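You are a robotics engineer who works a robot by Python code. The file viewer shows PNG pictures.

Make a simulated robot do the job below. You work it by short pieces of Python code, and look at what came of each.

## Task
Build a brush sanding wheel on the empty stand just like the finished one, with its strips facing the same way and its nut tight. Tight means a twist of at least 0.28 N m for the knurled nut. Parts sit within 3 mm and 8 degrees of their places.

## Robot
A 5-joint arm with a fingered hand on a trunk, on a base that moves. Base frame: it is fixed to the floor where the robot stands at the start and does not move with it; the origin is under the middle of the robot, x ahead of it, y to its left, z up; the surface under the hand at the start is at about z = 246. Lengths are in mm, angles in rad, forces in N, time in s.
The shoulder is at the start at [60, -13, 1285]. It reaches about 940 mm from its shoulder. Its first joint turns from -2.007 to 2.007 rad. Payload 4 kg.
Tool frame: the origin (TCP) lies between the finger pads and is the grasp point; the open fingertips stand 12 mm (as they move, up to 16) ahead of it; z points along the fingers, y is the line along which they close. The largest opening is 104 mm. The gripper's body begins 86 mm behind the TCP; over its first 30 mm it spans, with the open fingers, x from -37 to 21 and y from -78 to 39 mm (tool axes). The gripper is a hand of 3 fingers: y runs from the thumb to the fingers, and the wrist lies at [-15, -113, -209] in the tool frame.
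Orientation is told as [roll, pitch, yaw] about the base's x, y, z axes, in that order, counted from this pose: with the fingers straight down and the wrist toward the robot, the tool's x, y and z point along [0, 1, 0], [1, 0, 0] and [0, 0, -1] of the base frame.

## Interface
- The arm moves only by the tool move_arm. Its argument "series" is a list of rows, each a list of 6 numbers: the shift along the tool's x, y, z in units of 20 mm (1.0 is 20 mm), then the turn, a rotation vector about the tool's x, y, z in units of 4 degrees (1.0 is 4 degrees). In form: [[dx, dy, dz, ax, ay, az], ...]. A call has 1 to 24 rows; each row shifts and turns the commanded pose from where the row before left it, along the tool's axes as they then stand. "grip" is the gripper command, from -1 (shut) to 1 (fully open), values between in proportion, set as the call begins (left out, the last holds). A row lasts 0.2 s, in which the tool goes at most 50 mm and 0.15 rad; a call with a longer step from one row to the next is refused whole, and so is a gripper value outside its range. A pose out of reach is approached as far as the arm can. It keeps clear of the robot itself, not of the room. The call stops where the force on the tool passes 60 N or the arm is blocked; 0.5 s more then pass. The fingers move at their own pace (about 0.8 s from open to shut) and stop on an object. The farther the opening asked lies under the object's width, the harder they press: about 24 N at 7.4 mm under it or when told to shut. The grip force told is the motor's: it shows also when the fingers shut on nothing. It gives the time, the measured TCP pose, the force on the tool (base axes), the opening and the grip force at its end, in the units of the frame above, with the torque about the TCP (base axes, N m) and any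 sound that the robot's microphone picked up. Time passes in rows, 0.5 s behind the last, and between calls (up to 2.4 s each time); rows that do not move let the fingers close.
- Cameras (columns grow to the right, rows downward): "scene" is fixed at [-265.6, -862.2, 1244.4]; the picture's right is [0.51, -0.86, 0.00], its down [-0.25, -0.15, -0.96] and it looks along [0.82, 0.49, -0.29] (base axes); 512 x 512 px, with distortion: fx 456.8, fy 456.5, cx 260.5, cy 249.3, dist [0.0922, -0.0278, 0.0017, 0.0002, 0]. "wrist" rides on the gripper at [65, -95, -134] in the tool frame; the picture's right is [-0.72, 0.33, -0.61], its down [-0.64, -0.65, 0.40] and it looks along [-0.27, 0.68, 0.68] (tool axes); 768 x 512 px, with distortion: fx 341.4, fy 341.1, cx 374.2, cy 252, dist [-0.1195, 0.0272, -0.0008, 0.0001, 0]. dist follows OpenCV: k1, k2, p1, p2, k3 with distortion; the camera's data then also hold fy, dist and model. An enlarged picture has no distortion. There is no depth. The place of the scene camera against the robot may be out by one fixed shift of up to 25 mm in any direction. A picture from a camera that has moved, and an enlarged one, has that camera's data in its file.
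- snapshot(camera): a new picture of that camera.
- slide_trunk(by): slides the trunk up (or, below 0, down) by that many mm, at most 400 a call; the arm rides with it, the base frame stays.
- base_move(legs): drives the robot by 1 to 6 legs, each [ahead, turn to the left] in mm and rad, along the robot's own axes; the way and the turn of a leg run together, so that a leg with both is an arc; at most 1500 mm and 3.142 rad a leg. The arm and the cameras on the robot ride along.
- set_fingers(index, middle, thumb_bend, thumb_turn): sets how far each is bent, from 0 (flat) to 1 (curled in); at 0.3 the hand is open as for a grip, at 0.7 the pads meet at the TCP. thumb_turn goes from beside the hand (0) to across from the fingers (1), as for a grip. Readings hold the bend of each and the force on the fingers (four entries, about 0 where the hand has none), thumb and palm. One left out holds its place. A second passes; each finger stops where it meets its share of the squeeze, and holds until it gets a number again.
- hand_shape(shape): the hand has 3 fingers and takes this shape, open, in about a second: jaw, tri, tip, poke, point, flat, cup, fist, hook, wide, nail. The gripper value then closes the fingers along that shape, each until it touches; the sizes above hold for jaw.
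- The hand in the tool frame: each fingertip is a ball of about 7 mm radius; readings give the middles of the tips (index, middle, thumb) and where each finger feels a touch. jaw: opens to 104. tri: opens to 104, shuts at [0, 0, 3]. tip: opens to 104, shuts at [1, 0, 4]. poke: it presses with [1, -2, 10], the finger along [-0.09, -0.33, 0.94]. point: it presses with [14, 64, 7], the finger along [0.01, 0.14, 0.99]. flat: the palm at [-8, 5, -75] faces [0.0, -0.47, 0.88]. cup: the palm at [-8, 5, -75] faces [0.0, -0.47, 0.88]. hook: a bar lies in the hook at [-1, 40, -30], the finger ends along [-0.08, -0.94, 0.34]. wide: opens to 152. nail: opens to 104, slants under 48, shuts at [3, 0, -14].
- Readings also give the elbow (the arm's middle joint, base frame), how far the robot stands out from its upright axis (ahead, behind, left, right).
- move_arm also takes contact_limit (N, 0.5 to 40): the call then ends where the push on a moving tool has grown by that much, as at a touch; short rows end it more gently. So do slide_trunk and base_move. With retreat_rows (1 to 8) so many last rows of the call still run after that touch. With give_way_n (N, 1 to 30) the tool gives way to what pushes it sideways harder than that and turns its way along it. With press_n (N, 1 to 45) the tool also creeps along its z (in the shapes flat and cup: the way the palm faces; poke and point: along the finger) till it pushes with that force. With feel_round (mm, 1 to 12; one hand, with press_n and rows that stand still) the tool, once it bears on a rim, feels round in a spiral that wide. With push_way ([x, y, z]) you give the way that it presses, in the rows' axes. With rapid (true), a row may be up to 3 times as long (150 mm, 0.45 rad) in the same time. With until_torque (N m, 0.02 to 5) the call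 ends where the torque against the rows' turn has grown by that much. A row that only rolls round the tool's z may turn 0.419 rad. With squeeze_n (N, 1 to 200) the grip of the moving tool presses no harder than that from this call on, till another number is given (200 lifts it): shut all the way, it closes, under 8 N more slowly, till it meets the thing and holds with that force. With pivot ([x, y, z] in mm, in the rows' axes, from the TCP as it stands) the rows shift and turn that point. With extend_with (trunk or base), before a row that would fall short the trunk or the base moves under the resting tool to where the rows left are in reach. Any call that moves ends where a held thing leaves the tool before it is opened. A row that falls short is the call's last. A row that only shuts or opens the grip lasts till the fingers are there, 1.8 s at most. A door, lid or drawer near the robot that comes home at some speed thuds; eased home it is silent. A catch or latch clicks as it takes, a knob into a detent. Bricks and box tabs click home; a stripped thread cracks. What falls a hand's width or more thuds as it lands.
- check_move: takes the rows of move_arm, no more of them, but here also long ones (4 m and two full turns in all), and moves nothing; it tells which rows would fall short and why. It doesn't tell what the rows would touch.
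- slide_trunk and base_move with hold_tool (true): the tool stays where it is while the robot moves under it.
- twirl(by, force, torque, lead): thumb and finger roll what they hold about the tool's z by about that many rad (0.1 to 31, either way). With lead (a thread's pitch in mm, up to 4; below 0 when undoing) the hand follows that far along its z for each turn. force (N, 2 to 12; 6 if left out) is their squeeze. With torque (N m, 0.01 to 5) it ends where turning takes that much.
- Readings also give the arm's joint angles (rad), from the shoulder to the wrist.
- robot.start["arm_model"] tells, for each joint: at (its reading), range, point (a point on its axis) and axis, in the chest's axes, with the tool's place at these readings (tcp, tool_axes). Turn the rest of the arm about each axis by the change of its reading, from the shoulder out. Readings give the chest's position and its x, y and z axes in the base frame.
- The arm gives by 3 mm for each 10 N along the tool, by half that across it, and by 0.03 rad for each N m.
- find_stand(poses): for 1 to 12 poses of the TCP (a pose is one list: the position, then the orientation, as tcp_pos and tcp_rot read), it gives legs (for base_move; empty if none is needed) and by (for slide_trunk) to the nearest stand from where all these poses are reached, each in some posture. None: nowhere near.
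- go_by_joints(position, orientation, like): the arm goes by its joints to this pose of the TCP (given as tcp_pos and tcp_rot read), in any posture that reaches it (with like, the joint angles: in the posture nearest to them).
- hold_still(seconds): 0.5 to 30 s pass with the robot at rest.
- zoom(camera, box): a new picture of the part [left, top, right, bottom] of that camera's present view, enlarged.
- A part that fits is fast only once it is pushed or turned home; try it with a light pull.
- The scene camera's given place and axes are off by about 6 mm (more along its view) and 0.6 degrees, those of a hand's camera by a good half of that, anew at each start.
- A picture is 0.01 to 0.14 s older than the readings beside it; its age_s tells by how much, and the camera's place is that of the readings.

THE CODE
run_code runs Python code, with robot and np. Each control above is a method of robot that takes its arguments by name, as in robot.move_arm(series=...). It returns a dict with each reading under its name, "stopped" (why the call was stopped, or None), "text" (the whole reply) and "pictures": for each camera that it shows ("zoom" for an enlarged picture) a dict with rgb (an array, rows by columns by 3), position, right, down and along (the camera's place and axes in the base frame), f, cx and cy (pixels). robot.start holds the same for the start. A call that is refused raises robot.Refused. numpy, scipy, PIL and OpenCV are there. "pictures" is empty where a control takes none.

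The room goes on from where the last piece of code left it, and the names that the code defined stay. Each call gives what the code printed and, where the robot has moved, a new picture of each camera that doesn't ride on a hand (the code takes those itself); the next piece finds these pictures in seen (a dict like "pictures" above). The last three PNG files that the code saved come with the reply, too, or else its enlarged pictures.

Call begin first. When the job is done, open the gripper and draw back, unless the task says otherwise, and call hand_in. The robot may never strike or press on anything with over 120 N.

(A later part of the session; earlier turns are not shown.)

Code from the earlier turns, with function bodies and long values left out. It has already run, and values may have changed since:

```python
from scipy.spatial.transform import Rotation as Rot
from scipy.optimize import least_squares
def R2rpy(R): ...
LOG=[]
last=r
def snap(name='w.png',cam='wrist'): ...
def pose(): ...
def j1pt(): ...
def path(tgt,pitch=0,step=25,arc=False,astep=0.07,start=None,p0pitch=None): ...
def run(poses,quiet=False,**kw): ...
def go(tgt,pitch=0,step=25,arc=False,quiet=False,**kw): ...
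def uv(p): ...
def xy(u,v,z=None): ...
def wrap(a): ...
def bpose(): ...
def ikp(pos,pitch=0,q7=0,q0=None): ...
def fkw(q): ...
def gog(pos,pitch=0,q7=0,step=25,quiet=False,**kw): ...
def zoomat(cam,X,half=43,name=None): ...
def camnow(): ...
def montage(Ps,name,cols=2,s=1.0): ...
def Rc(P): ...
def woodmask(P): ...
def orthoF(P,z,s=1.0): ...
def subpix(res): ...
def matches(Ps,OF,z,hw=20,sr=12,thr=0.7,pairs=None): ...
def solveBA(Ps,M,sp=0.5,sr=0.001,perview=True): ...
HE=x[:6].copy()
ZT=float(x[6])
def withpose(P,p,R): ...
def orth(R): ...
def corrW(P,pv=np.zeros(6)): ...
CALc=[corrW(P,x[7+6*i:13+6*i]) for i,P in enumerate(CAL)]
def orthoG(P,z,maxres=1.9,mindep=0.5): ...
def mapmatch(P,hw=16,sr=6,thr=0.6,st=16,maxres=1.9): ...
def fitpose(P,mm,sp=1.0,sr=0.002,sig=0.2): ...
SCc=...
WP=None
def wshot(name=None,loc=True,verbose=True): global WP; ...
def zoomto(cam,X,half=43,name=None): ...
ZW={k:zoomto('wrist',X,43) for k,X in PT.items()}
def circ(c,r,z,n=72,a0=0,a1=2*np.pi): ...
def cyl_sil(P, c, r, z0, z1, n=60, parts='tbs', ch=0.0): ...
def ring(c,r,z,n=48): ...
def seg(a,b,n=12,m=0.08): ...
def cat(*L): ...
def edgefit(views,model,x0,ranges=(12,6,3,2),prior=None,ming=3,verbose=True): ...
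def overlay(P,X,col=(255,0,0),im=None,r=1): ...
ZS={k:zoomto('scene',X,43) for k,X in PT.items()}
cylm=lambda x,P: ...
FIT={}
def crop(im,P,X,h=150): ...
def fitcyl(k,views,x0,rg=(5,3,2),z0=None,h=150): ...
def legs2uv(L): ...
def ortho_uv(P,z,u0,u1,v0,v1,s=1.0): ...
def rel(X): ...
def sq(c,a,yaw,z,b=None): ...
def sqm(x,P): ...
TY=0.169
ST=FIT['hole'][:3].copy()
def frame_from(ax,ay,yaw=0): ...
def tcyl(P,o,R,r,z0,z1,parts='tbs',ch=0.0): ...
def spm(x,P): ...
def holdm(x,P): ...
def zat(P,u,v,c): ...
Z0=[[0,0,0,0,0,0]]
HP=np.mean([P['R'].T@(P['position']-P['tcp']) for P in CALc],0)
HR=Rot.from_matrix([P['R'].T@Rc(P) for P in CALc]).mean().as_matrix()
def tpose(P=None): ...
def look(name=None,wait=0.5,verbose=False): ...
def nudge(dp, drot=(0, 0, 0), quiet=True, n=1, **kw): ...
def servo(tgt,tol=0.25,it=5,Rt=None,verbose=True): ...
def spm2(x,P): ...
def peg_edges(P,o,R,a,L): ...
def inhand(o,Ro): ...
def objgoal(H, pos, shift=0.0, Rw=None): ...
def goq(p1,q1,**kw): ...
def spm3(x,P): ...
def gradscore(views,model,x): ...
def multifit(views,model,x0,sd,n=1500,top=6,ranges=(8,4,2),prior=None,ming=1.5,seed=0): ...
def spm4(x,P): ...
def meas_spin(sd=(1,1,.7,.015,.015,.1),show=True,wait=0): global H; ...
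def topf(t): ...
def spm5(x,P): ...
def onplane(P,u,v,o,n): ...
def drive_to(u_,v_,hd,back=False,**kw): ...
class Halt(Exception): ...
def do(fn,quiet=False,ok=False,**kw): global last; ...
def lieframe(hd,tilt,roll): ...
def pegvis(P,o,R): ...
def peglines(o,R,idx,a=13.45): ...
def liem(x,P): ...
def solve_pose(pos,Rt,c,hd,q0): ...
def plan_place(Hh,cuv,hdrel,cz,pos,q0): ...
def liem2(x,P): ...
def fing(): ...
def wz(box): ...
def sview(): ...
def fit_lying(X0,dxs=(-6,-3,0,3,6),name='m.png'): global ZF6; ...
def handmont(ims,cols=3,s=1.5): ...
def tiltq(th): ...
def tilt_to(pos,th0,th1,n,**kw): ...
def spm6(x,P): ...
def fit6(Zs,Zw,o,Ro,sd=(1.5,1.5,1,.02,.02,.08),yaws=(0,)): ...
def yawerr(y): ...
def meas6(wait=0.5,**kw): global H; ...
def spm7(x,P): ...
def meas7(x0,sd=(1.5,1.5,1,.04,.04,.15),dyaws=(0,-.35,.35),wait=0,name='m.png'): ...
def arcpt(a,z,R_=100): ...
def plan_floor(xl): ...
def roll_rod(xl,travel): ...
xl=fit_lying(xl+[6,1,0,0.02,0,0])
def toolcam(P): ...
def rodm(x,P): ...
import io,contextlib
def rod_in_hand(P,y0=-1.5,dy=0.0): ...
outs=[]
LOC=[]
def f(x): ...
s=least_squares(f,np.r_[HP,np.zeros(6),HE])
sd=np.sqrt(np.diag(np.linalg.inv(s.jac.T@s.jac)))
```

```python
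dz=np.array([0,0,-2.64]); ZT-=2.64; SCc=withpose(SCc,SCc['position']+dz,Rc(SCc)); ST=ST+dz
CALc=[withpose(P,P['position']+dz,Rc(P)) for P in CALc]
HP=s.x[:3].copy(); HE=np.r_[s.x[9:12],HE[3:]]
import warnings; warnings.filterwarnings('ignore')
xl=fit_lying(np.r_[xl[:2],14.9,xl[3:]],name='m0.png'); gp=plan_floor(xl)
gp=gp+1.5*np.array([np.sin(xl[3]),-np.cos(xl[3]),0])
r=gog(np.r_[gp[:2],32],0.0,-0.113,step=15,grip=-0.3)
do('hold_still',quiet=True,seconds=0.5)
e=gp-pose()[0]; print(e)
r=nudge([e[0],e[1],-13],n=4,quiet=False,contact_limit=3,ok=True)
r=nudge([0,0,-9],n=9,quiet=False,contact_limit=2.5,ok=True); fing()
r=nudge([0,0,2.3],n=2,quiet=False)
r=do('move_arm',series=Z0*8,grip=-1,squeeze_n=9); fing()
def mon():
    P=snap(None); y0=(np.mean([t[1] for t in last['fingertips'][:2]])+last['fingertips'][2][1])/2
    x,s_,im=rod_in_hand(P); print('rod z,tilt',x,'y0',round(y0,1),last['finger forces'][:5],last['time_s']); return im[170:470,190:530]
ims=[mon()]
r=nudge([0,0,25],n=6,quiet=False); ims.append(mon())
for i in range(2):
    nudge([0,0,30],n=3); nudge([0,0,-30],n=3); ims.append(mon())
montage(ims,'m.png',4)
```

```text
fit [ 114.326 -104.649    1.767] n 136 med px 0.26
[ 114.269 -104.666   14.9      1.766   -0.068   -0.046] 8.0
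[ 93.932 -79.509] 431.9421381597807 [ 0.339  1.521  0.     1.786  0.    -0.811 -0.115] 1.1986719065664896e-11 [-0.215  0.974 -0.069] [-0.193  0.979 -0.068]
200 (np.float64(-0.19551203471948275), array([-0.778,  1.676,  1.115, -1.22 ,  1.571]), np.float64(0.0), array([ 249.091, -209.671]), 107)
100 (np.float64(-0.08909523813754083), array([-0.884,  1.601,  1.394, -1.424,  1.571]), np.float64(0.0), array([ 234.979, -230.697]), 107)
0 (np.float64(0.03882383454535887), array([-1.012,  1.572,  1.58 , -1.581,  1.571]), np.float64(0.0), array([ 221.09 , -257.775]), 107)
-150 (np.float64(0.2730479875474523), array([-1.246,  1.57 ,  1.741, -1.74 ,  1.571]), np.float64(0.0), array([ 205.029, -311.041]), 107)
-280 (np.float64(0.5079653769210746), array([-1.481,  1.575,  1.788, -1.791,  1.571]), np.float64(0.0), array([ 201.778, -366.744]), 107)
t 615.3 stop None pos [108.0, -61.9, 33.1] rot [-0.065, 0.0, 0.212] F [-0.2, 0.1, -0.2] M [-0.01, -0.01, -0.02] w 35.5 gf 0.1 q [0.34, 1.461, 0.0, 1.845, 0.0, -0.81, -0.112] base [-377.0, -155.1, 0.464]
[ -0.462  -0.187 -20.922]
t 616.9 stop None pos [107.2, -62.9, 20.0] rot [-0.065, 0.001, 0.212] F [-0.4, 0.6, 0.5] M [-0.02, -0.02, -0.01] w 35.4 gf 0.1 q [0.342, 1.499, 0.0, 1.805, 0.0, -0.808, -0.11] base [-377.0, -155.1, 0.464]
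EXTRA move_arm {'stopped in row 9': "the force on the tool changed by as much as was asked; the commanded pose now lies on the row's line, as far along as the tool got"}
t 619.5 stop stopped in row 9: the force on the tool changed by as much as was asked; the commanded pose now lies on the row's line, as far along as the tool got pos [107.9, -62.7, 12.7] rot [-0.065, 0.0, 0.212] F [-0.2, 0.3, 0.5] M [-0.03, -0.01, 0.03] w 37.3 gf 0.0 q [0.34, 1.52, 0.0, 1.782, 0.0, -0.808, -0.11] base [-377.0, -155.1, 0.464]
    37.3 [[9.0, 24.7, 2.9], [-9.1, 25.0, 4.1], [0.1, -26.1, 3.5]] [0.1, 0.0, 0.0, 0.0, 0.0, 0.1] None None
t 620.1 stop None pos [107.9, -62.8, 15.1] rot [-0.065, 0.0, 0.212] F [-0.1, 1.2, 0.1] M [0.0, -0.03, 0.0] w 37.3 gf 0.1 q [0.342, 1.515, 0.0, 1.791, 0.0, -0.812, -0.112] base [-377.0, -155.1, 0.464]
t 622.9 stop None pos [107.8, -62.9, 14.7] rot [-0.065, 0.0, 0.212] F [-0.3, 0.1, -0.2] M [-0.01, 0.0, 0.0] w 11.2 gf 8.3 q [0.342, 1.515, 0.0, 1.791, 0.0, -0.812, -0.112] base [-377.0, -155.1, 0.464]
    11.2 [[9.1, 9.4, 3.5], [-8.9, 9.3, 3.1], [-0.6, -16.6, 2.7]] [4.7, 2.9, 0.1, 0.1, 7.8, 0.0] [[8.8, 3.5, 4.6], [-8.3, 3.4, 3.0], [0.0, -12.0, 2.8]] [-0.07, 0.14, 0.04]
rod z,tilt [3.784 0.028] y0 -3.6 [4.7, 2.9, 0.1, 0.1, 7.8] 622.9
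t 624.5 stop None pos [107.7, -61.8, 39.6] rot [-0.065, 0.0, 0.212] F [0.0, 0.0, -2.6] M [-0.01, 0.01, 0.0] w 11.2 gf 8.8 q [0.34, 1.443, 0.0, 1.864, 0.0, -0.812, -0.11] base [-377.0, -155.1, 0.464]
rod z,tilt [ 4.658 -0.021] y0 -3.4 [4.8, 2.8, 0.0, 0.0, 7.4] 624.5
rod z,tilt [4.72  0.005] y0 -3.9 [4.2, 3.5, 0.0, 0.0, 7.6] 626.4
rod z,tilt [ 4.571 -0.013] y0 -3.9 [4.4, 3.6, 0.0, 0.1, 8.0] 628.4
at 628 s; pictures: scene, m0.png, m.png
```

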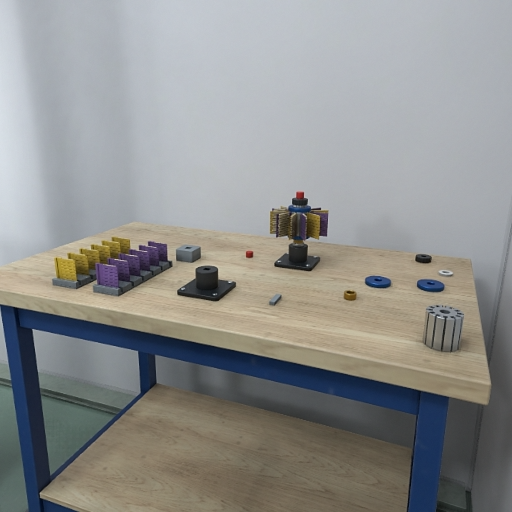

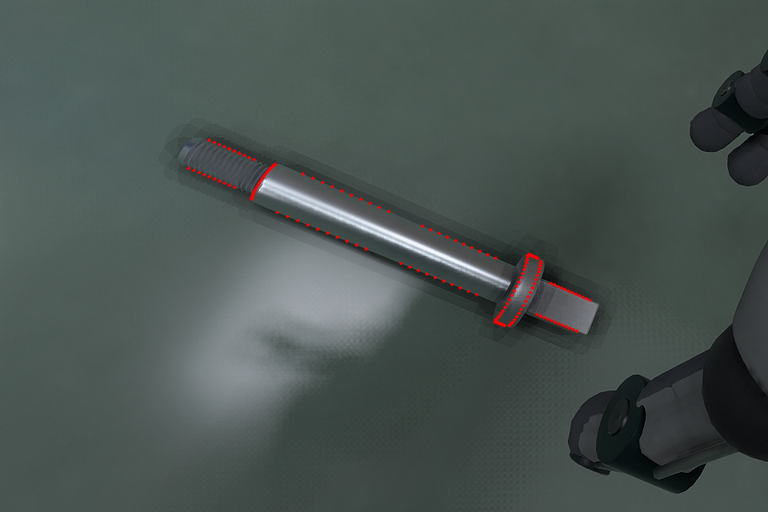

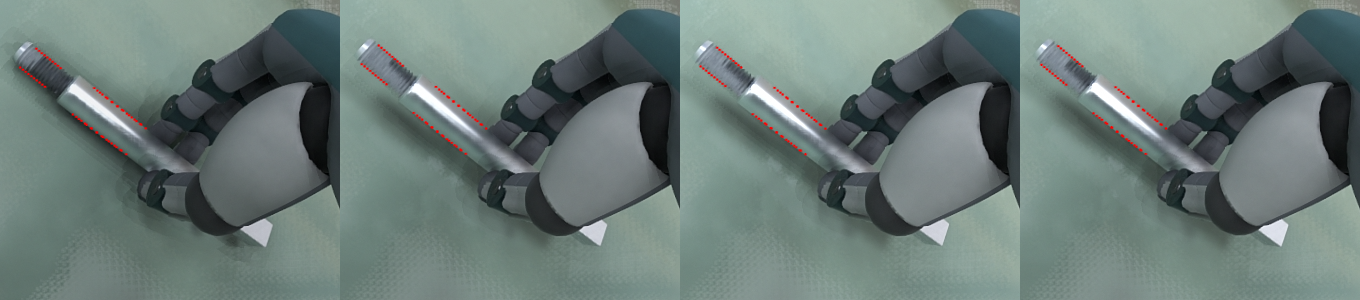

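```python
r=gog(xy(150,-130,60),0,0,step=20,quiet=True)
do('slide_trunk',quiet=True,by=380); do('slide_trunk',quiet=True,by=370); ims=[mon()]
r=gog(xy(170,-270,1030),0,0,step=22,quiet=True); ims.append(mon())
r=tilt_to(xy(170,-280,1030),0,np.pi/2,24); ims.append(mon())
p,R=look(wait=0); H=(np.array([-43,-3.7,2.0]),np.array([[0,0,1.],[0,-1,0],[1,0,0]])@Rot.from_euler('z',-0.046).as_matrix())
o=p+R@H[0];Ro=R@H[1]
Zs=zoomto('scene',pose()[0]+[0,0,8],60); Zw=zoomto('wrist',pose()[0]+[0,0,10],135)
x=fit6(Zs,Zw,o,Ro,sd=(2,2,1.5,.03,.03,.08),yaws=(-.25,0,.25))
H=inhand(x[:3],frame_from(*x[3:6]))
def rodpos(H): d=H[1][:,2]; return H[0]-d*H[0][0]/d[0],d
print(x,rodpos(H))
for v_ in (150,50,-50,-150):
    print(v_,plan_place(H,(-95,v_),-np.pi/2,1350,np.r_[ST[:2],ST[2]+29],[-1.2,1.3,0,2.0,0,-1.7,1.57]))
```

```text
rod z,tilt [ 4.948 -0.03 ] y0 -3.9 [4.4, 3.6, 0.0, 0.0, 8.0] 639.3
rod z,tilt [ 5.14  -0.044] y0 -3.9 [4.3, 3.5, 0.1, 0.0, 8.1] 642.1
t 647.1 stop None pos [214.9, -247.3, 1029.9] rot [1.568, -0.001, -1.21] F [0.0, 0.0, -2.3] M [0.0, 0.02, -0.01] w 10.9 gf 8.7 q [0.75, 1.393, 0.0, 1.934, 0.0, -1.754, 1.566] base [-377.0, -155.1, 0.464]
rod z,tilt [5.002 0.001] y0 -3.9 [4.2, 4.0, 0.1, 0.0, 8.5] 647.1
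fit [ 219.14  -242.908  985.186   -0.061    0.016    0.176] n 281 med px 0.24
fit [ 219.14  -242.907  985.171   -0.061    0.016    0.176] n 281 med px 0.22
fit [ 219.141 -242.908  985.185   -0.061    0.016    0.176] n 281 med px 0.24
[np.float64(14.6), np.float64(14.6), np.float64(14.6)]
[ 219.141 -242.908  985.185   -0.061    0.016    0.176] (array([ 0.   , -3.345,  2.514]), array([ 0.998, -0.033, -0.058]))
150 (np.float64(-0.2852866298039778), array([-0.822,  1.572,  1.338, -1.273,  1.562]), np.float64(0.0), array([ 239.657, -221.124]), 126)
50 (np.float64(-0.16901427259937452), array([-0.938,  1.527,  1.559, -1.449,  1.562]), np.float64(0.0), array([ 225.746, -245.188]), 126)
-50 (np.float64(-0.030214176546922378), array([-1.077,  1.514,  1.708, -1.585,  1.562]), np.float64(0.0), array([ 212.93 , -275.786]), 126)
-150 (np.float64(0.13099214335337328), array([-1.238,  1.516,  1.801, -1.68 ,  1.562]), np.float64(0.0), array([ 203.527, -313.138]), 126)
at 647 s; pictures: scene, m.png
```

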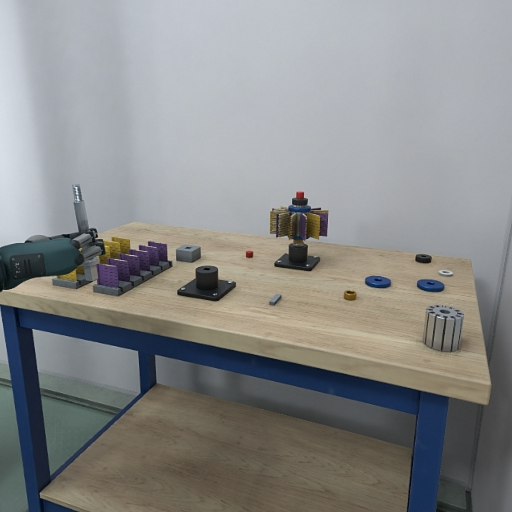

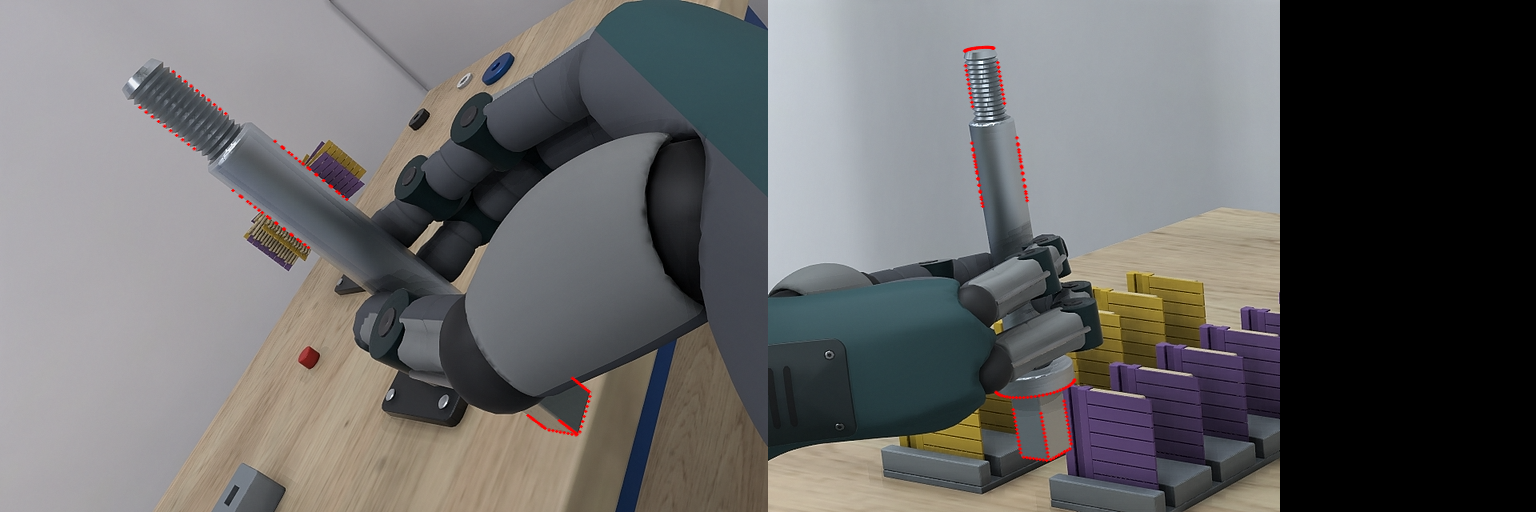

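```python
drive_to(-154,-122,None); fing()
tg=np.r_[ST[:2],ST[2]+29]
p1,R1,yw,q1,e=objgoal(H,tg+[0,0,25]); print(yawerr(yw),e,q1); goq(p1,q1,step=18,quiet=True)
p1,R1,yw,q1,e=objgoal(H,tg+[0,0,6]); goq(p1,q1,step=8); fing()
x,tip=meas6(wait=0); print(rodpos(H))
```

```text
base uv [-157.619 -117.564] hd -0.1339999999999999 j1 [ -96.151 -128.713]
    11.2 [[9.1, 9.4, 3.5], [-9.2, 8.9, 2.6], [-0.6, -16.6, 2.7]] [4.7, 3.8, 0.0, 0.0, 8.6, 0.0] [[8.2, 4.0, 4.2], [-9.6, 4.1, 3.4], [0.1, -13.1, 3.1]] None
-0.0008274386650019006 2.464635121198695e-13 [ 0.331  1.434  0.     1.807  0.    -1.604  1.562]
t 655.1 stop None pos [491.5, -276.5, 980.3] rot [1.509, 0.036, -1.221] F [-0.3, -0.4, -2.6] M [-0.02, -0.02, 0.0] w 10.6 gf 9.2 q [0.332, 1.487, 0.0, 1.752, 0.0, -1.6, 1.562] base [-135.8, -142.4, 0.037]
    10.6 [[9.1, 9.4, 3.5], [-8.8, 10.1, 4.1], [0.2, -16.1, 2.7]] [5.5, 3.7, 0.1, 0.0, 9.0, 0.2] [[9.5, 4.1, 4.0], [-9.4, 4.7, 2.0], [-1.1, -11.2, 3.0]] None
Traceback (most recent call last):
  File "code92", line 6, in <module>
    x,tip=meas6(wait=0); print(rodpos(H))
          ^^^^^
NameError: name 'meas6' is not defined
at 655 s; pictures: scene
```

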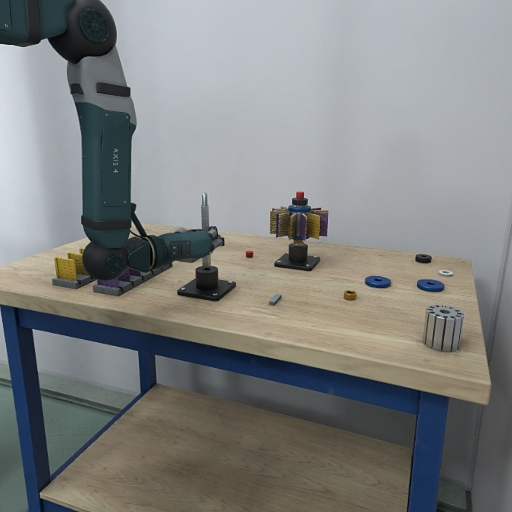

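```python
def meas6(wait=0,**kw):
    global H
    p,R=look(wait=wait); o=p+R@H[0]; Ro=R@H[1]
    Zs=zoomto('scene',o+Ro[:,2]*45,43); Zw=zoomto('wrist',o+Ro[:,2]*45,140)
    x=fit6(Zs,Zw,o,Ro,**kw)
    H=inhand(x[:3],frame_from(*x[3:6])); tip=x[:3]-29*frame_from(*x[3:6])[:,2]
    print('rod',rodpos(H),'tip-hole',tip-ST,'tilt',x[3:5],'yaw',yawerr(x[5]),WP.get('fit',[0])[0])
    return x,tip
x,tip=meas6()
zoomto('wrist',ST+[0,0,5],43,'z1.png');
```

```text
fit [ 494.326 -271.705  936.324   -0.02    -0.011    0.2  ] n 263 med px 0.25
[np.float64(13.8)]
rod (array([ 0.   , -2.678,  3.051]), array([ 0.996, -0.03 , -0.084])) tip-hole [2.408 2.353 7.128] tilt [-0.02  -0.011] yaw 0.03137657672673266 377
at 655 s; pictures: m.png, z1.png
```

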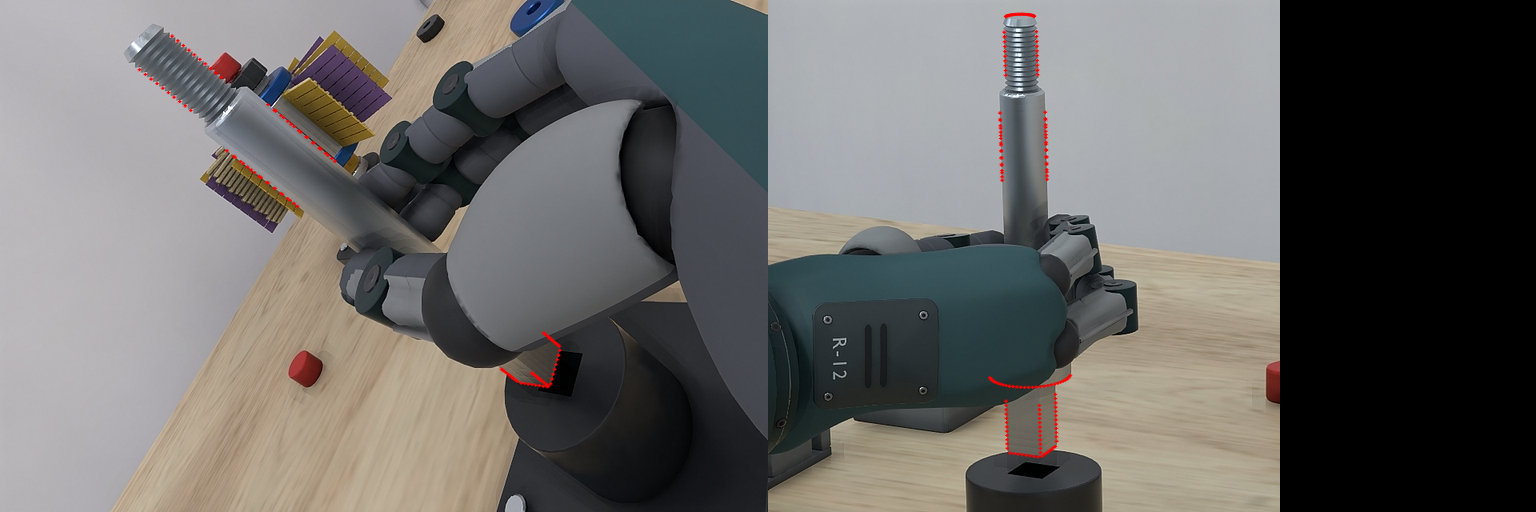

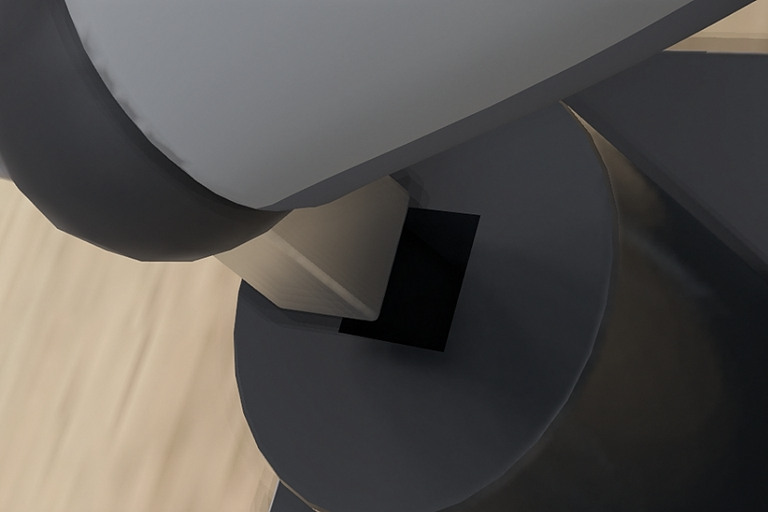

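```python
def adjust(H,goal,n=None,Rw=None,**kw):
    p,R=tpose(); p1,R1,yw,q1,e=objgoal(H,goal,Rw=Rw); assert e<1
    dp=p1-p; dr=Rot.from_matrix(R1@R.T).as_rotvec()
    n=n or int(np.ceil(max(np.linalg.norm(dp)/5,np.linalg.norm(dr)/0.02,1)))
    return nudge(dp,dr,n=n,**kw)
for i in range(3):
    adjust(H,tg+[0,0,2.5]); x,tip=meas6(sd=(.7,.7,.5,.01,.01,.03))
    if np.abs((tip-ST)[:2]).max()<0.3: break
zoomto('wrist',ST+[0,0,5],43,'z1.png');
```

```text
fit [ 492.974 -273.04   931.776   -0.012   -0.001    0.187] n 267 med px 0.25
[np.float64(13.8)]
rod (array([ 0.   , -2.542,  3.355]), array([ 0.996, -0.028, -0.088])) tip-hole [0.849 0.73  2.574] tilt [-0.012 -0.001] yaw 0.018403314024825423 385
fit [ 490.925 -273.621  931.574    0.034   -0.011    0.172] n 271 med px 0.25
[np.float64(14.5)]
rod (array([ 0.   , -3.028,  2.988]), array([ 0.998, -0.009, -0.065])) tip-hole [-2.555  0.435  2.389] tilt [ 0.034 -0.011] yaw 0.0034055810801806308 393
fit [ 493.198 -273.617  931.148   -0.004   -0.       0.168] n 264 med px 0.25
[np.float64(14.0)]
rod (array([ 0.   , -2.962,  3.131]), array([ 0.998, -0.008, -0.064])) tip-hole [0.835 0.125 1.945] tilt [-0.004 -0.   ] yaw -0.0013844382694547797 370
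at 658 s; pictures: scene, m.png, z1.png
```

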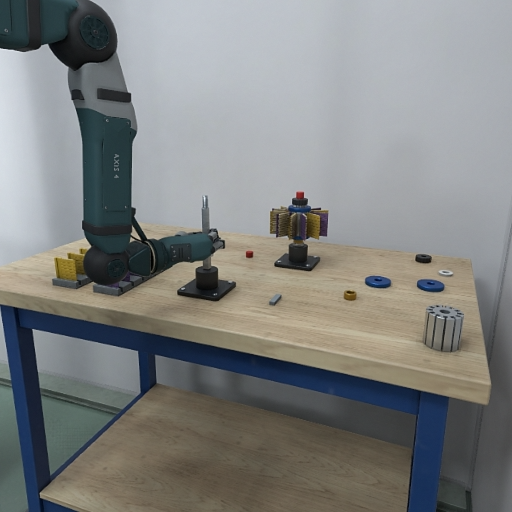

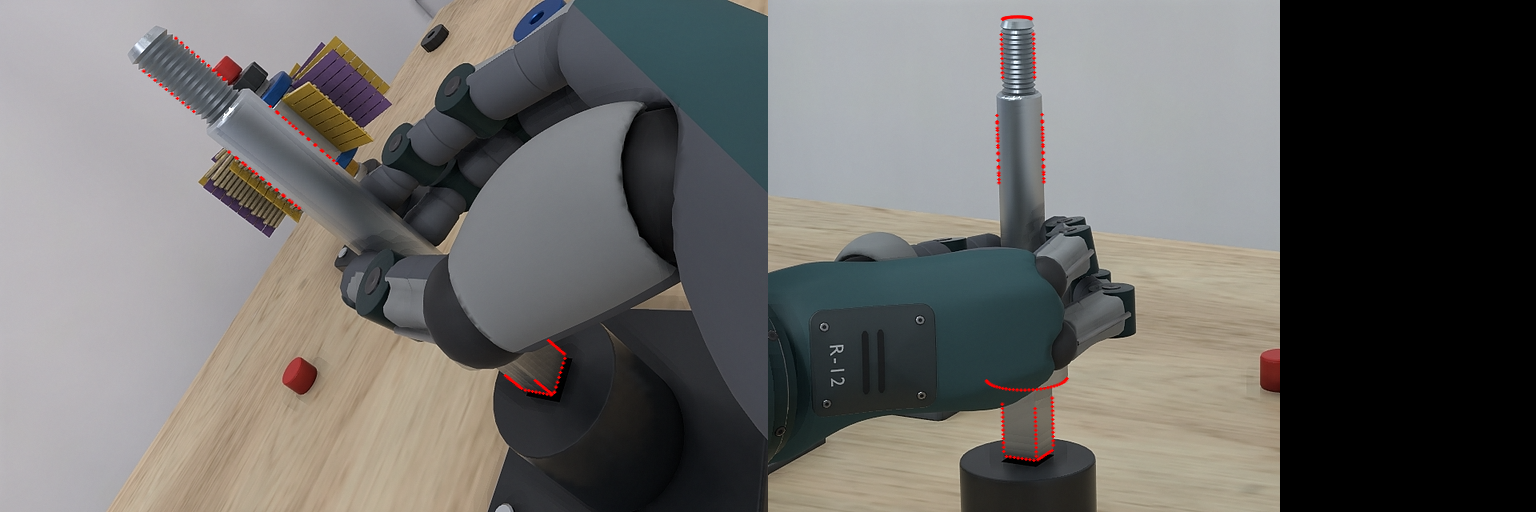

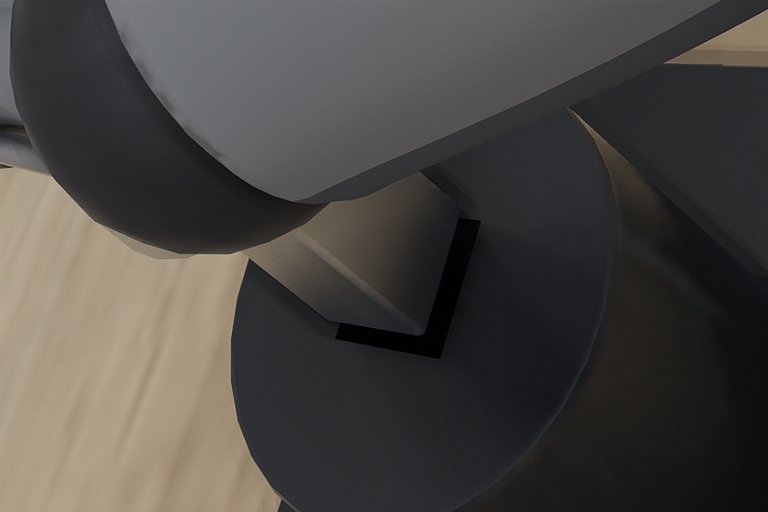

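```python
nudge([-0.75,-0.1,-1.0]); x,tip=meas6(sd=(.5,.5,.5,.005,.005,.02))
e=(ST-tip)[:2]
if np.abs(e).max()>0.45:
    nudge([e[0]*.8,e[1]*.8,0]); x,tip=meas6(sd=(.5,.5,.5,.005,.005,.02))
r=nudge([0,0,-5],n=5,quiet=False,contact_limit=1.8,ok=True); fing()
x,tip=meas6(sd=(.5,.5,.5,.005,.005,.02))
zoomto('wrist',ST+[0,0,5],43,'z1.png');
```

```text
fit [ 492.48  -273.376  930.843   -0.006    0.004    0.174] n 265 med px 0.25
[np.float64(13.9)]
rod (array([ 0.   , -2.778,  3.245]), array([ 0.998, -0.013, -0.064])) tip-hole [0.164 0.236 1.64 ] tilt [-0.006  0.004] yaw 0.005018355545996833 368
t 659.8 stop None pos [490.6, -278.5, 971.6] rot [1.513, 0.007, -1.223] F [-0.7, 0.5, -1.9] M [0.01, -0.01, 0.0] w 11.5 gf 9.1 q [0.335, 1.527, 0.0, 1.712, 0.0, -1.616, 1.541] base [-135.8, -142.4, 0.037]
    11.5 [[9.1, 9.4, 3.5], [-9.2, 9.7, 2.8], [0.5, -17.0, 1.7]] [4.8, 3.8, 0.0, 0.1, 8.6, 0.0] [[9.1, 3.6, 3.5], [-9.6, 3.1, 2.9], [0.6, -10.7, 3.2]] None
fit [ 492.844 -273.401  926.101   -0.005    0.002    0.193] n 257 med px 0.27
[np.float64(11.9)]
rod (array([ 0.   , -2.855,  2.885]), array([ 0.998, -0.011, -0.063])) tip-hole [ 0.498  0.265 -3.103] tilt [-0.005  0.002] yaw 0.02419992023374884 380
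at 660 s; pictures: scene, m.png, z1.png
```

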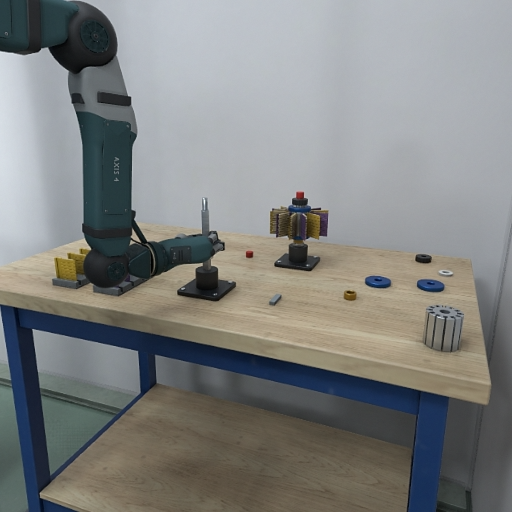

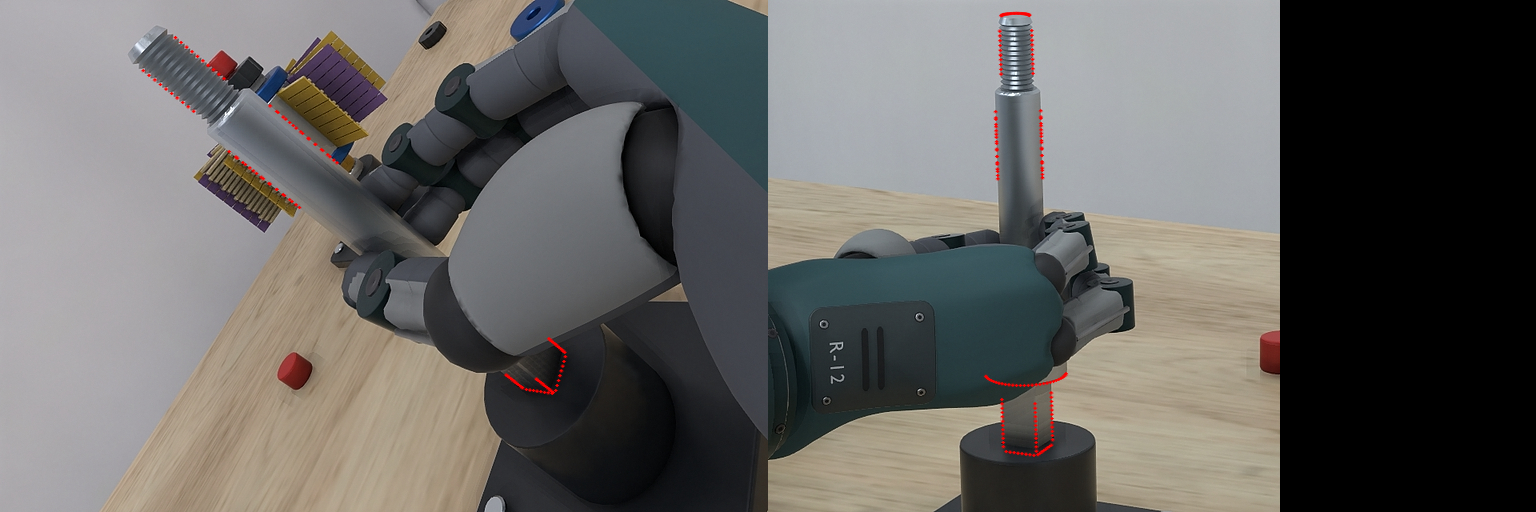

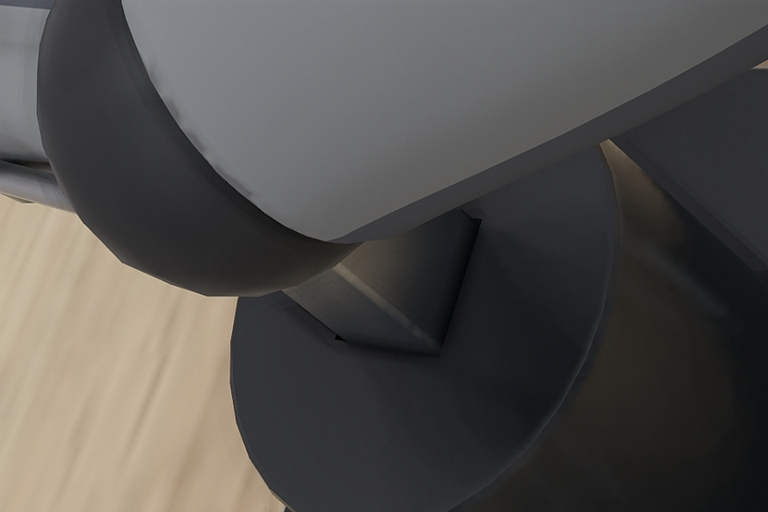

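```python
r=nudge([-0.3,-0.2,-12],n=6,quiet=False,contact_limit=4,ok=True); fing()
if not r['stopped']:
    r=nudge([0,0,-15],n=10,quiet=False,contact_limit=4,ok=True); fing()
p,R=look(); print(p+R@H[0]-ST,last.get('mean force'))
zoomto('wrist',ST+[0,0,5],60,'z1.png'); zoomto('scene',ST+[0,0,55],43,'z2.png');
```

```text
t 661.5 stop None pos [490.0, -279.0, 958.7] rot [1.513, 0.007, -1.223] F [-0.1, -0.2, -2.1] M [0.0, 0.0, -0.03] w 11.5 gf 9.0 q [0.335, 1.562, 0.0, 1.674, 0.0, -1.614, 1.543] base [-135.8, -142.4, 0.037]
    11.5 [[9.1, 9.4, 3.5], [-9.2, 9.7, 2.8], [0.5, -17.0, 1.7]] [4.7, 3.9, 0.0, 0.0, 8.7, 0.0] [[9.3, 4.8, 4.1], [-8.8, 3.8, 2.9], [-0.2, -10.8, 2.4]] None
EXTRA move_arm {'stopped in row 10': "the force on the tool changed by as much as was asked; the commanded pose now lies on the row's line, as far along as the tool got"}
t 664.4 stop stopped in row 10: the force on the tool changed by as much as was asked; the commanded pose now lies on the row's line, as far along as the tool got pos [489.5, -278.5, 945.8] rot [1.513, 0.007, -1.223] F [2.1, -0.1, 0.7] M [0.0, 0.04, 0.02] w 11.2 gf 9.0 q [0.335, 1.604, 0.0, 1.627, 0.0, -1.609, 1.543] base [-135.8, -142.4, 0.037]
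    11.2 [[9.1, 9.4, 3.5], [-9.2, 9.7, 2.8], [-0.6, -17.0, 3.3]] [4.6, 3.6, 0.0, 0.0, 8.4, 0.0] [[8.6, 3.6, 4.2], [-9.1, 3.9, 3.0], [0.8, -10.8, 3.4]] None
[ 0.163  0.142 -0.296] [0.9, 0.04, 0.89]
at 665 s; pictures: scene, z1.png, z2.png
```

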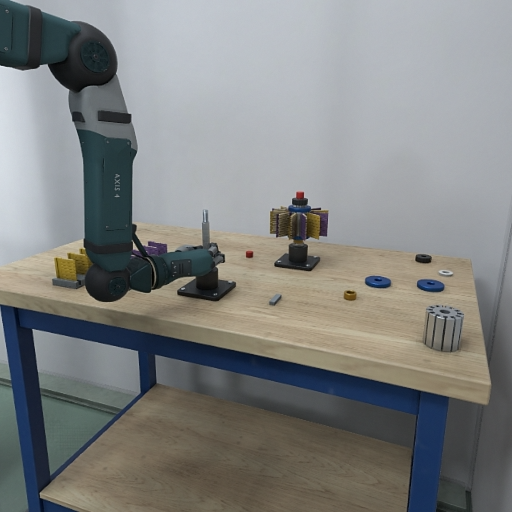

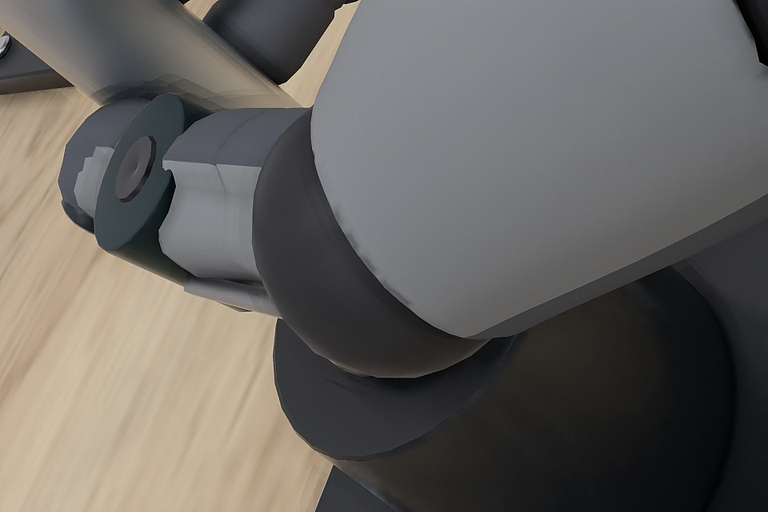

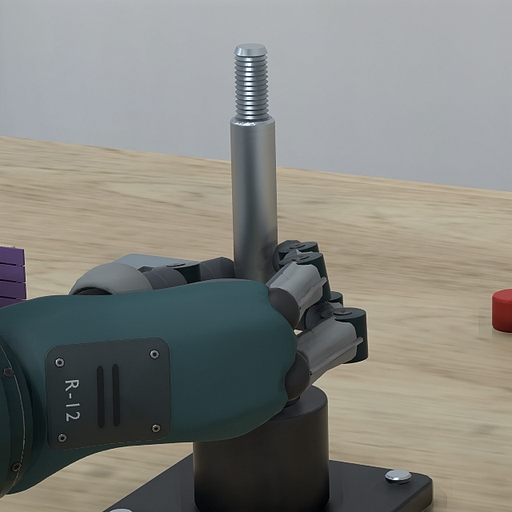

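```python
do('move_arm',series=Z0*4,grip=-0.1,squeeze_n=200); fing()
r=nudge([0,0,135],n=14,quiet=False,contact_limit=5)
r=gog(xy(380,-400,1110),-0.3,0.7,quiet=True); r=gog(xy(410,-400,1090),0.0,0,quiet=True)
p,R=look('w.png')
def meas_axis():
    Zs=zoomto('scene',ST+[0,0,60],43); Zw=zoomto('wrist',ST+[0,0,70],110)
    def m(x,P):
        o=np.r_[x[:2],ST[2]+x[4]];R=frame_from(x[2],x[3])
        return cat(tcyl(P,o,R,7.95,ZLOW,103,'s'),tcyl(P,o,R,7.95,max(60,ZLOW),100,'s'),tcyl(P,o,R,5.6,108,130,'s'),tcyl(P,o,R,5.0,0,132,'t'))
    x=edgefit([Zs,Zw],m,[*ST[:2],0,0,0],ranges=(10,5,2))
    montage([overlay(Z,m(x,Z)[0]) for Z in (Zw,Zs)],'m.png')
    print('base',x[:2]-ST[:2],'top',x[:2]+132*x[2:4]-ST[:2],'dz',x[4]); return x
ZLOW=10
AX=meas_axis()
```

```text
t 666.9 stop None pos [489.3, -278.5, 945.7] rot [1.513, 0.007, -1.223] F [0.3, -0.1, 0.5] M [0.01, 0.01, 0.01] w 45.5 gf 0.1 q [0.335, 1.604, 0.0, 1.627, 0.0, -1.609, 1.543] base [-135.8, -142.4, 0.037]
    45.5 [[9.1, 29.5, 4.7], [-8.1, 30.6, 3.9], [-0.3, -32.3, 3.0]] [0.0, 0.0, 0.0, 0.0, 0.0, 0.0] None [0.09, -0.07, 0.26]
t 672.6 stop None pos [489.2, -277.6, 1080.5] rot [1.513, 0.007, -1.223] F [0.7, -0.5, -0.5] M [0.02, -0.01, -0.01] w 45.5 gf 0.0 q [0.333, 1.206, 0.0, 2.005, 0.0, -1.59, 1.541] base [-135.8, -142.4, 0.037]
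fit [ 492.327 -273.759    0.001    0.001   -0.04 ] n 176 med px 0.21
base [-0.16  -0.027] top [-0.065  0.079] dz -0.03953432811936327
at 679 s; pictures: scene, w.png, m.png
```

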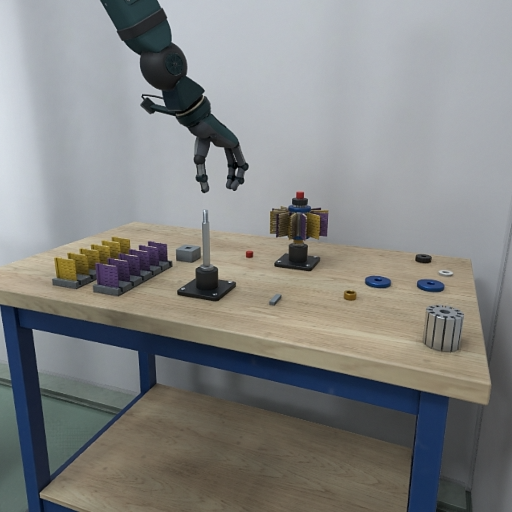

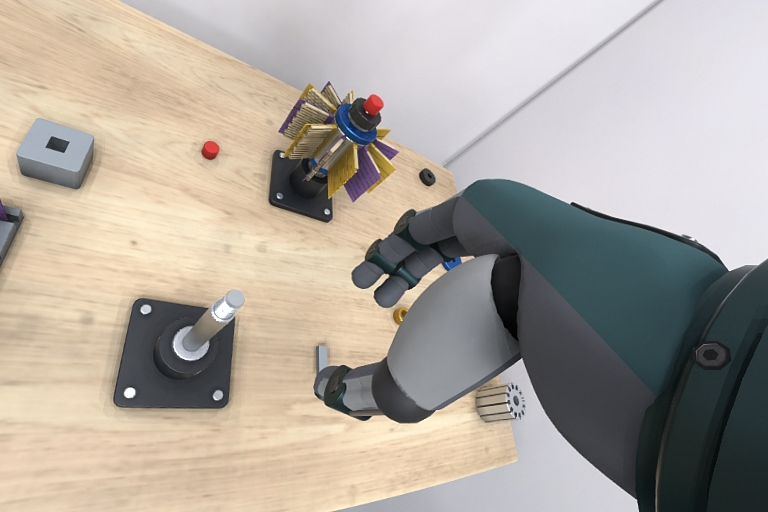

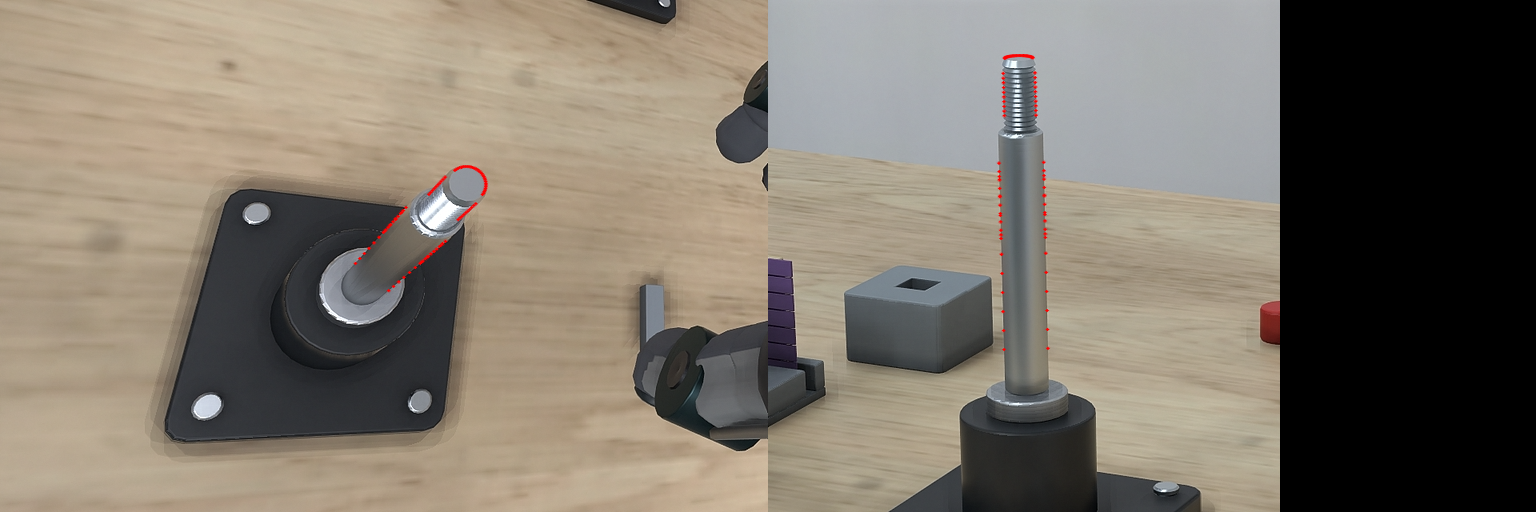

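```python
do('slide_trunk',quiet=True,by=80)
j=j1pt(); t=np.r_[j[:2]+420*np.array([np.cos(0.2+TY),np.sin(0.2+TY)]),1150]
run(path(t,0.0,arc=True),quiet=True)
drive_to(22,-322,-0.45)
r=gog(xy(470,-690,1000),0.1,0,quiet=True) if False else run(path(xy(500,-690,1150),0.1,arc=True))
r=gog(xy(520,-700,960),0.1,0)
p,R=look('w.png',verbose=True); print(last['chest position'])
for k in ('spacer','fl1','fl2'): ZW[k]=zoomto('wrist',np.r_[FIT[k][:2],ZT+6],50); ZS[k]=zoomto('scene',np.r_[FIT[k][:2],ZT+6],43)
montage([ZW[k] for k in ('spacer','fl1','fl2')],'m.png',3,0.66)
```

```text
EXTRA base_move {'stopped in leg 1': "the robot was blocked (the scanner: something stands in the base's way); the commanded pose is now the measured one"}
STOP base_move stopped in leg 1: the robot was blocked (the scanner: something stands in the base's way); the commanded pose is now the measured one
Traceback (most recent call last):
  File "code98", line 5, in <module>
    drive_to(22,-322,-0.45)
    ~~~~~~~~^^^^^^^^^^^^^^^
  File "code54", line 9, in drive_to
    b=bpose(); do('base_move',quiet=True,legs=[[0,float(wrap(hd+TY-b[2]))]],**kw)
               ~~^^^^^^^^^^^^^^^^^^^^^^^^^^^^^^^^^^^^^^^^^^^^^^^^^^^^^^^^^^^^^^^^
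  File "code55", line 15, in do
    print('STOP',fn,r['stopped']); raise Halt(r['stopped'])
                                   ^^^^^^^^^^^^^^^^^^^^^^^^
Halt: stopped in leg 1: the robot was blocked (the scanner: something stands in the base's way); the commanded pose is now the measured one
at 694 s; pictures: scene
```

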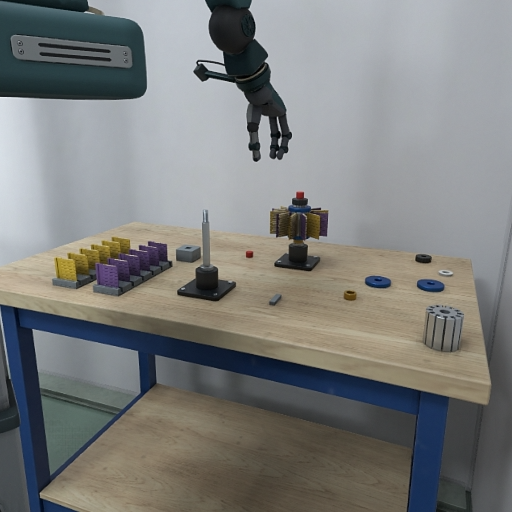

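```python
print(last['text']); print(uv(bpose()),bpose()[2]-TY,uv(j1pt()))
j=j1pt(); t=np.r_[j[:2]+400*np.array([np.cos(-1.45+TY),np.sin(-1.45+TY)]),1100]
run(path(t,0.6,arc=True)); do('hold_still',quiet=True,seconds=0.5)
PB3=wshot('w.png',loc=False)
montage([ortho_uv(PB3,150,-450,450,-950,100,0.8)],'m.png',1)
```

```text
time_s: 694.0
tcp_pos: [544.0, -390.8, 1149.2]
tcp_rot: [-0.004, -0.002, -0.147]
contact_force: [-0.6, 0.0, 0.2]
moment: [0.04, -0.02, 0.0]
gripper_width: 45.4
gripper_force: 0.1
shape: tri
bend: [0.52, 0.52, 0.54, 1.0]
finger forces: [0.1, 0.0, 0.0, 0.0, 0.0, 0.1]
fingertips: [[9.1, 29.5, 4.7], [-8.1, 30.6, 3.9], [-0.3, -32.3, 3.0]]
joint angles: [-0.298, 0.534, 0.0, 2.429, 0.0, -0.469, -0.007]
elbow: [333.0, -371.8, 1702.0]
trunk travel left (down, up): [-940.0, 50.0]
robot x, y, heading: [73.7, -319.3, -0.448]
stands out: [523.0, 286.0, 326.0, 326.0]
chest position: [75.0, -316.6, 1427.6]
chest axes: [[0.9004, -0.4351, 0.0], [0.4351, 0.9004, -0.0001], [0.0001, 0.0001, 1.0]]
stops so far: 2
stopped in leg 1: the robot was blocked (the scanner: something stands in the base's way); the commanded pose is now the measured one
[  18.945 -327.147] -0.617 [  69.486 -359.606]
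t 698.5 stop None pos [243.7, -726.1, 1098.6] rot [-0.001, 0.601, -1.315] F [1.1, -0.4, 0.6] M [0.02, 0.02, 0.02] w 45.4 gf 0.0 q [0.869, 0.747, 0.0, 2.012, 0.0, 0.337, -0.002] base [73.7, -319.3, -0.448]
at 699 s; pictures: scene, w.png, m.png
```

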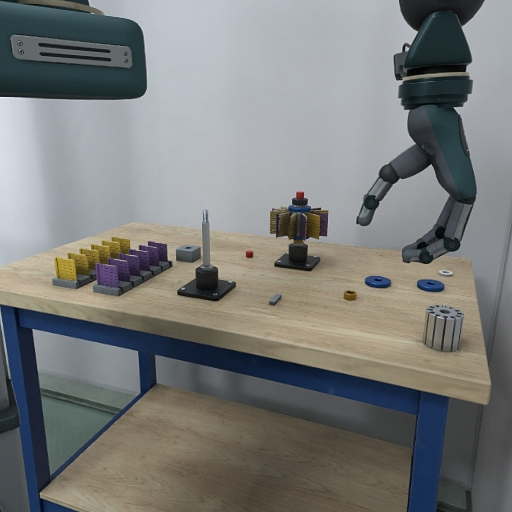

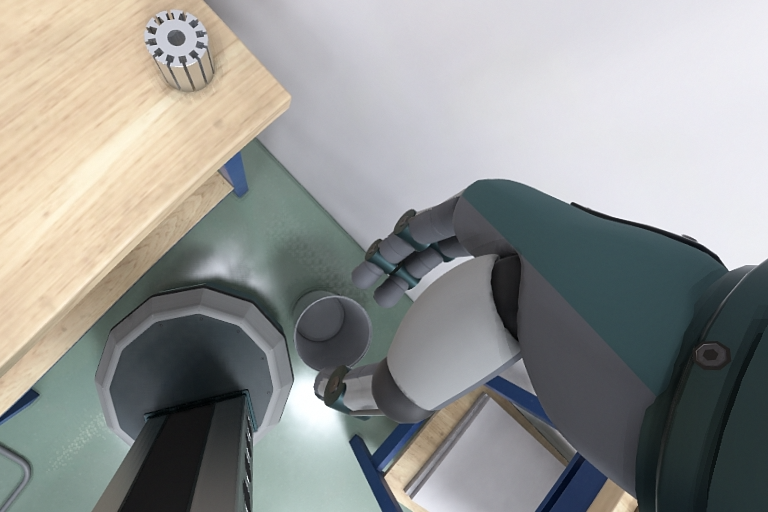

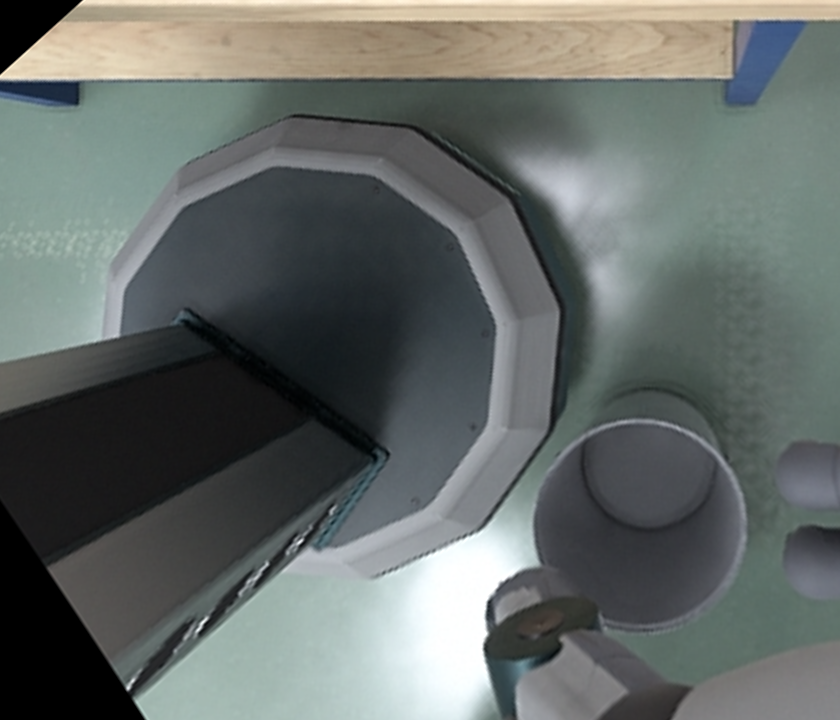

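```python
r=run(path(xy(500,-720,1080),0.15,arc=True),quiet=True)
r=gog(xy(560,-770,950),0.15,0)
p,R=look('w.png',verbose=True)
for k in ('spacer','fl1','fl2','washer','nut'): ZW[k]=zoomto('wrist',np.r_[FIT[k][:2],ZT+6],50); ZS[k]=zoomto('scene',np.r_[FIT[k][:2],ZT+6],43)
ims=[]
for k in ('spacer','fl1','fl2'):
    fitcyl(k,[ZW[k],ZS[k]],FIT[k],rg=(5,3,2),h=200)
    f_=FIT[k]
    for r0 in (8.3,9.3):
        edgefit([ZW[k]],lambda x,P:ring(f_[:2],x[0],ZT+f_[3]),[r0],ranges=(3,2))
montage([ZW[k] for k in ('spacer','fl1','fl2','washer')],'m.png',2,0.8)
```

```text
t 704.8 stop None pos [679.4, -664.7, 947.5] rot [0.0, 0.155, -0.554] F [-0.3, 0.3, 0.6] M [-0.02, 0.02, 0.02] w 45.4 gf 0.1 q [0.103, 1.377, 0.0, 1.216, 0.0, 0.056, 0.0] base [73.7, -319.3, -0.448]
true [ 679.054 -664.517  948.75 ] [-0.     0.151 -0.553] read [679.3, -664.7, 948.0] [0.001, 0.151, -0.555] n 179
fit [ 620.378 -558.017   12.679   13.839] n 153 med px 0.46
fit [8.513] n 38 med px 0.75
fit [9.13] n 25 med px 0.74
fit [ 737.984 -581.051   28.823    9.436] n 160 med px 0.37
fit [8.29] n 48 med px 0.69
fit [9.266] n 46 med px 0.88
fit [ 780.909 -687.635   28.679    9.346] n 160 med px 0.54
fit [8.376] n 48 med px 1.07
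fit [9.191] n 41 med px 0.96
at 705 s; pictures: scene, w.png, m.png
```

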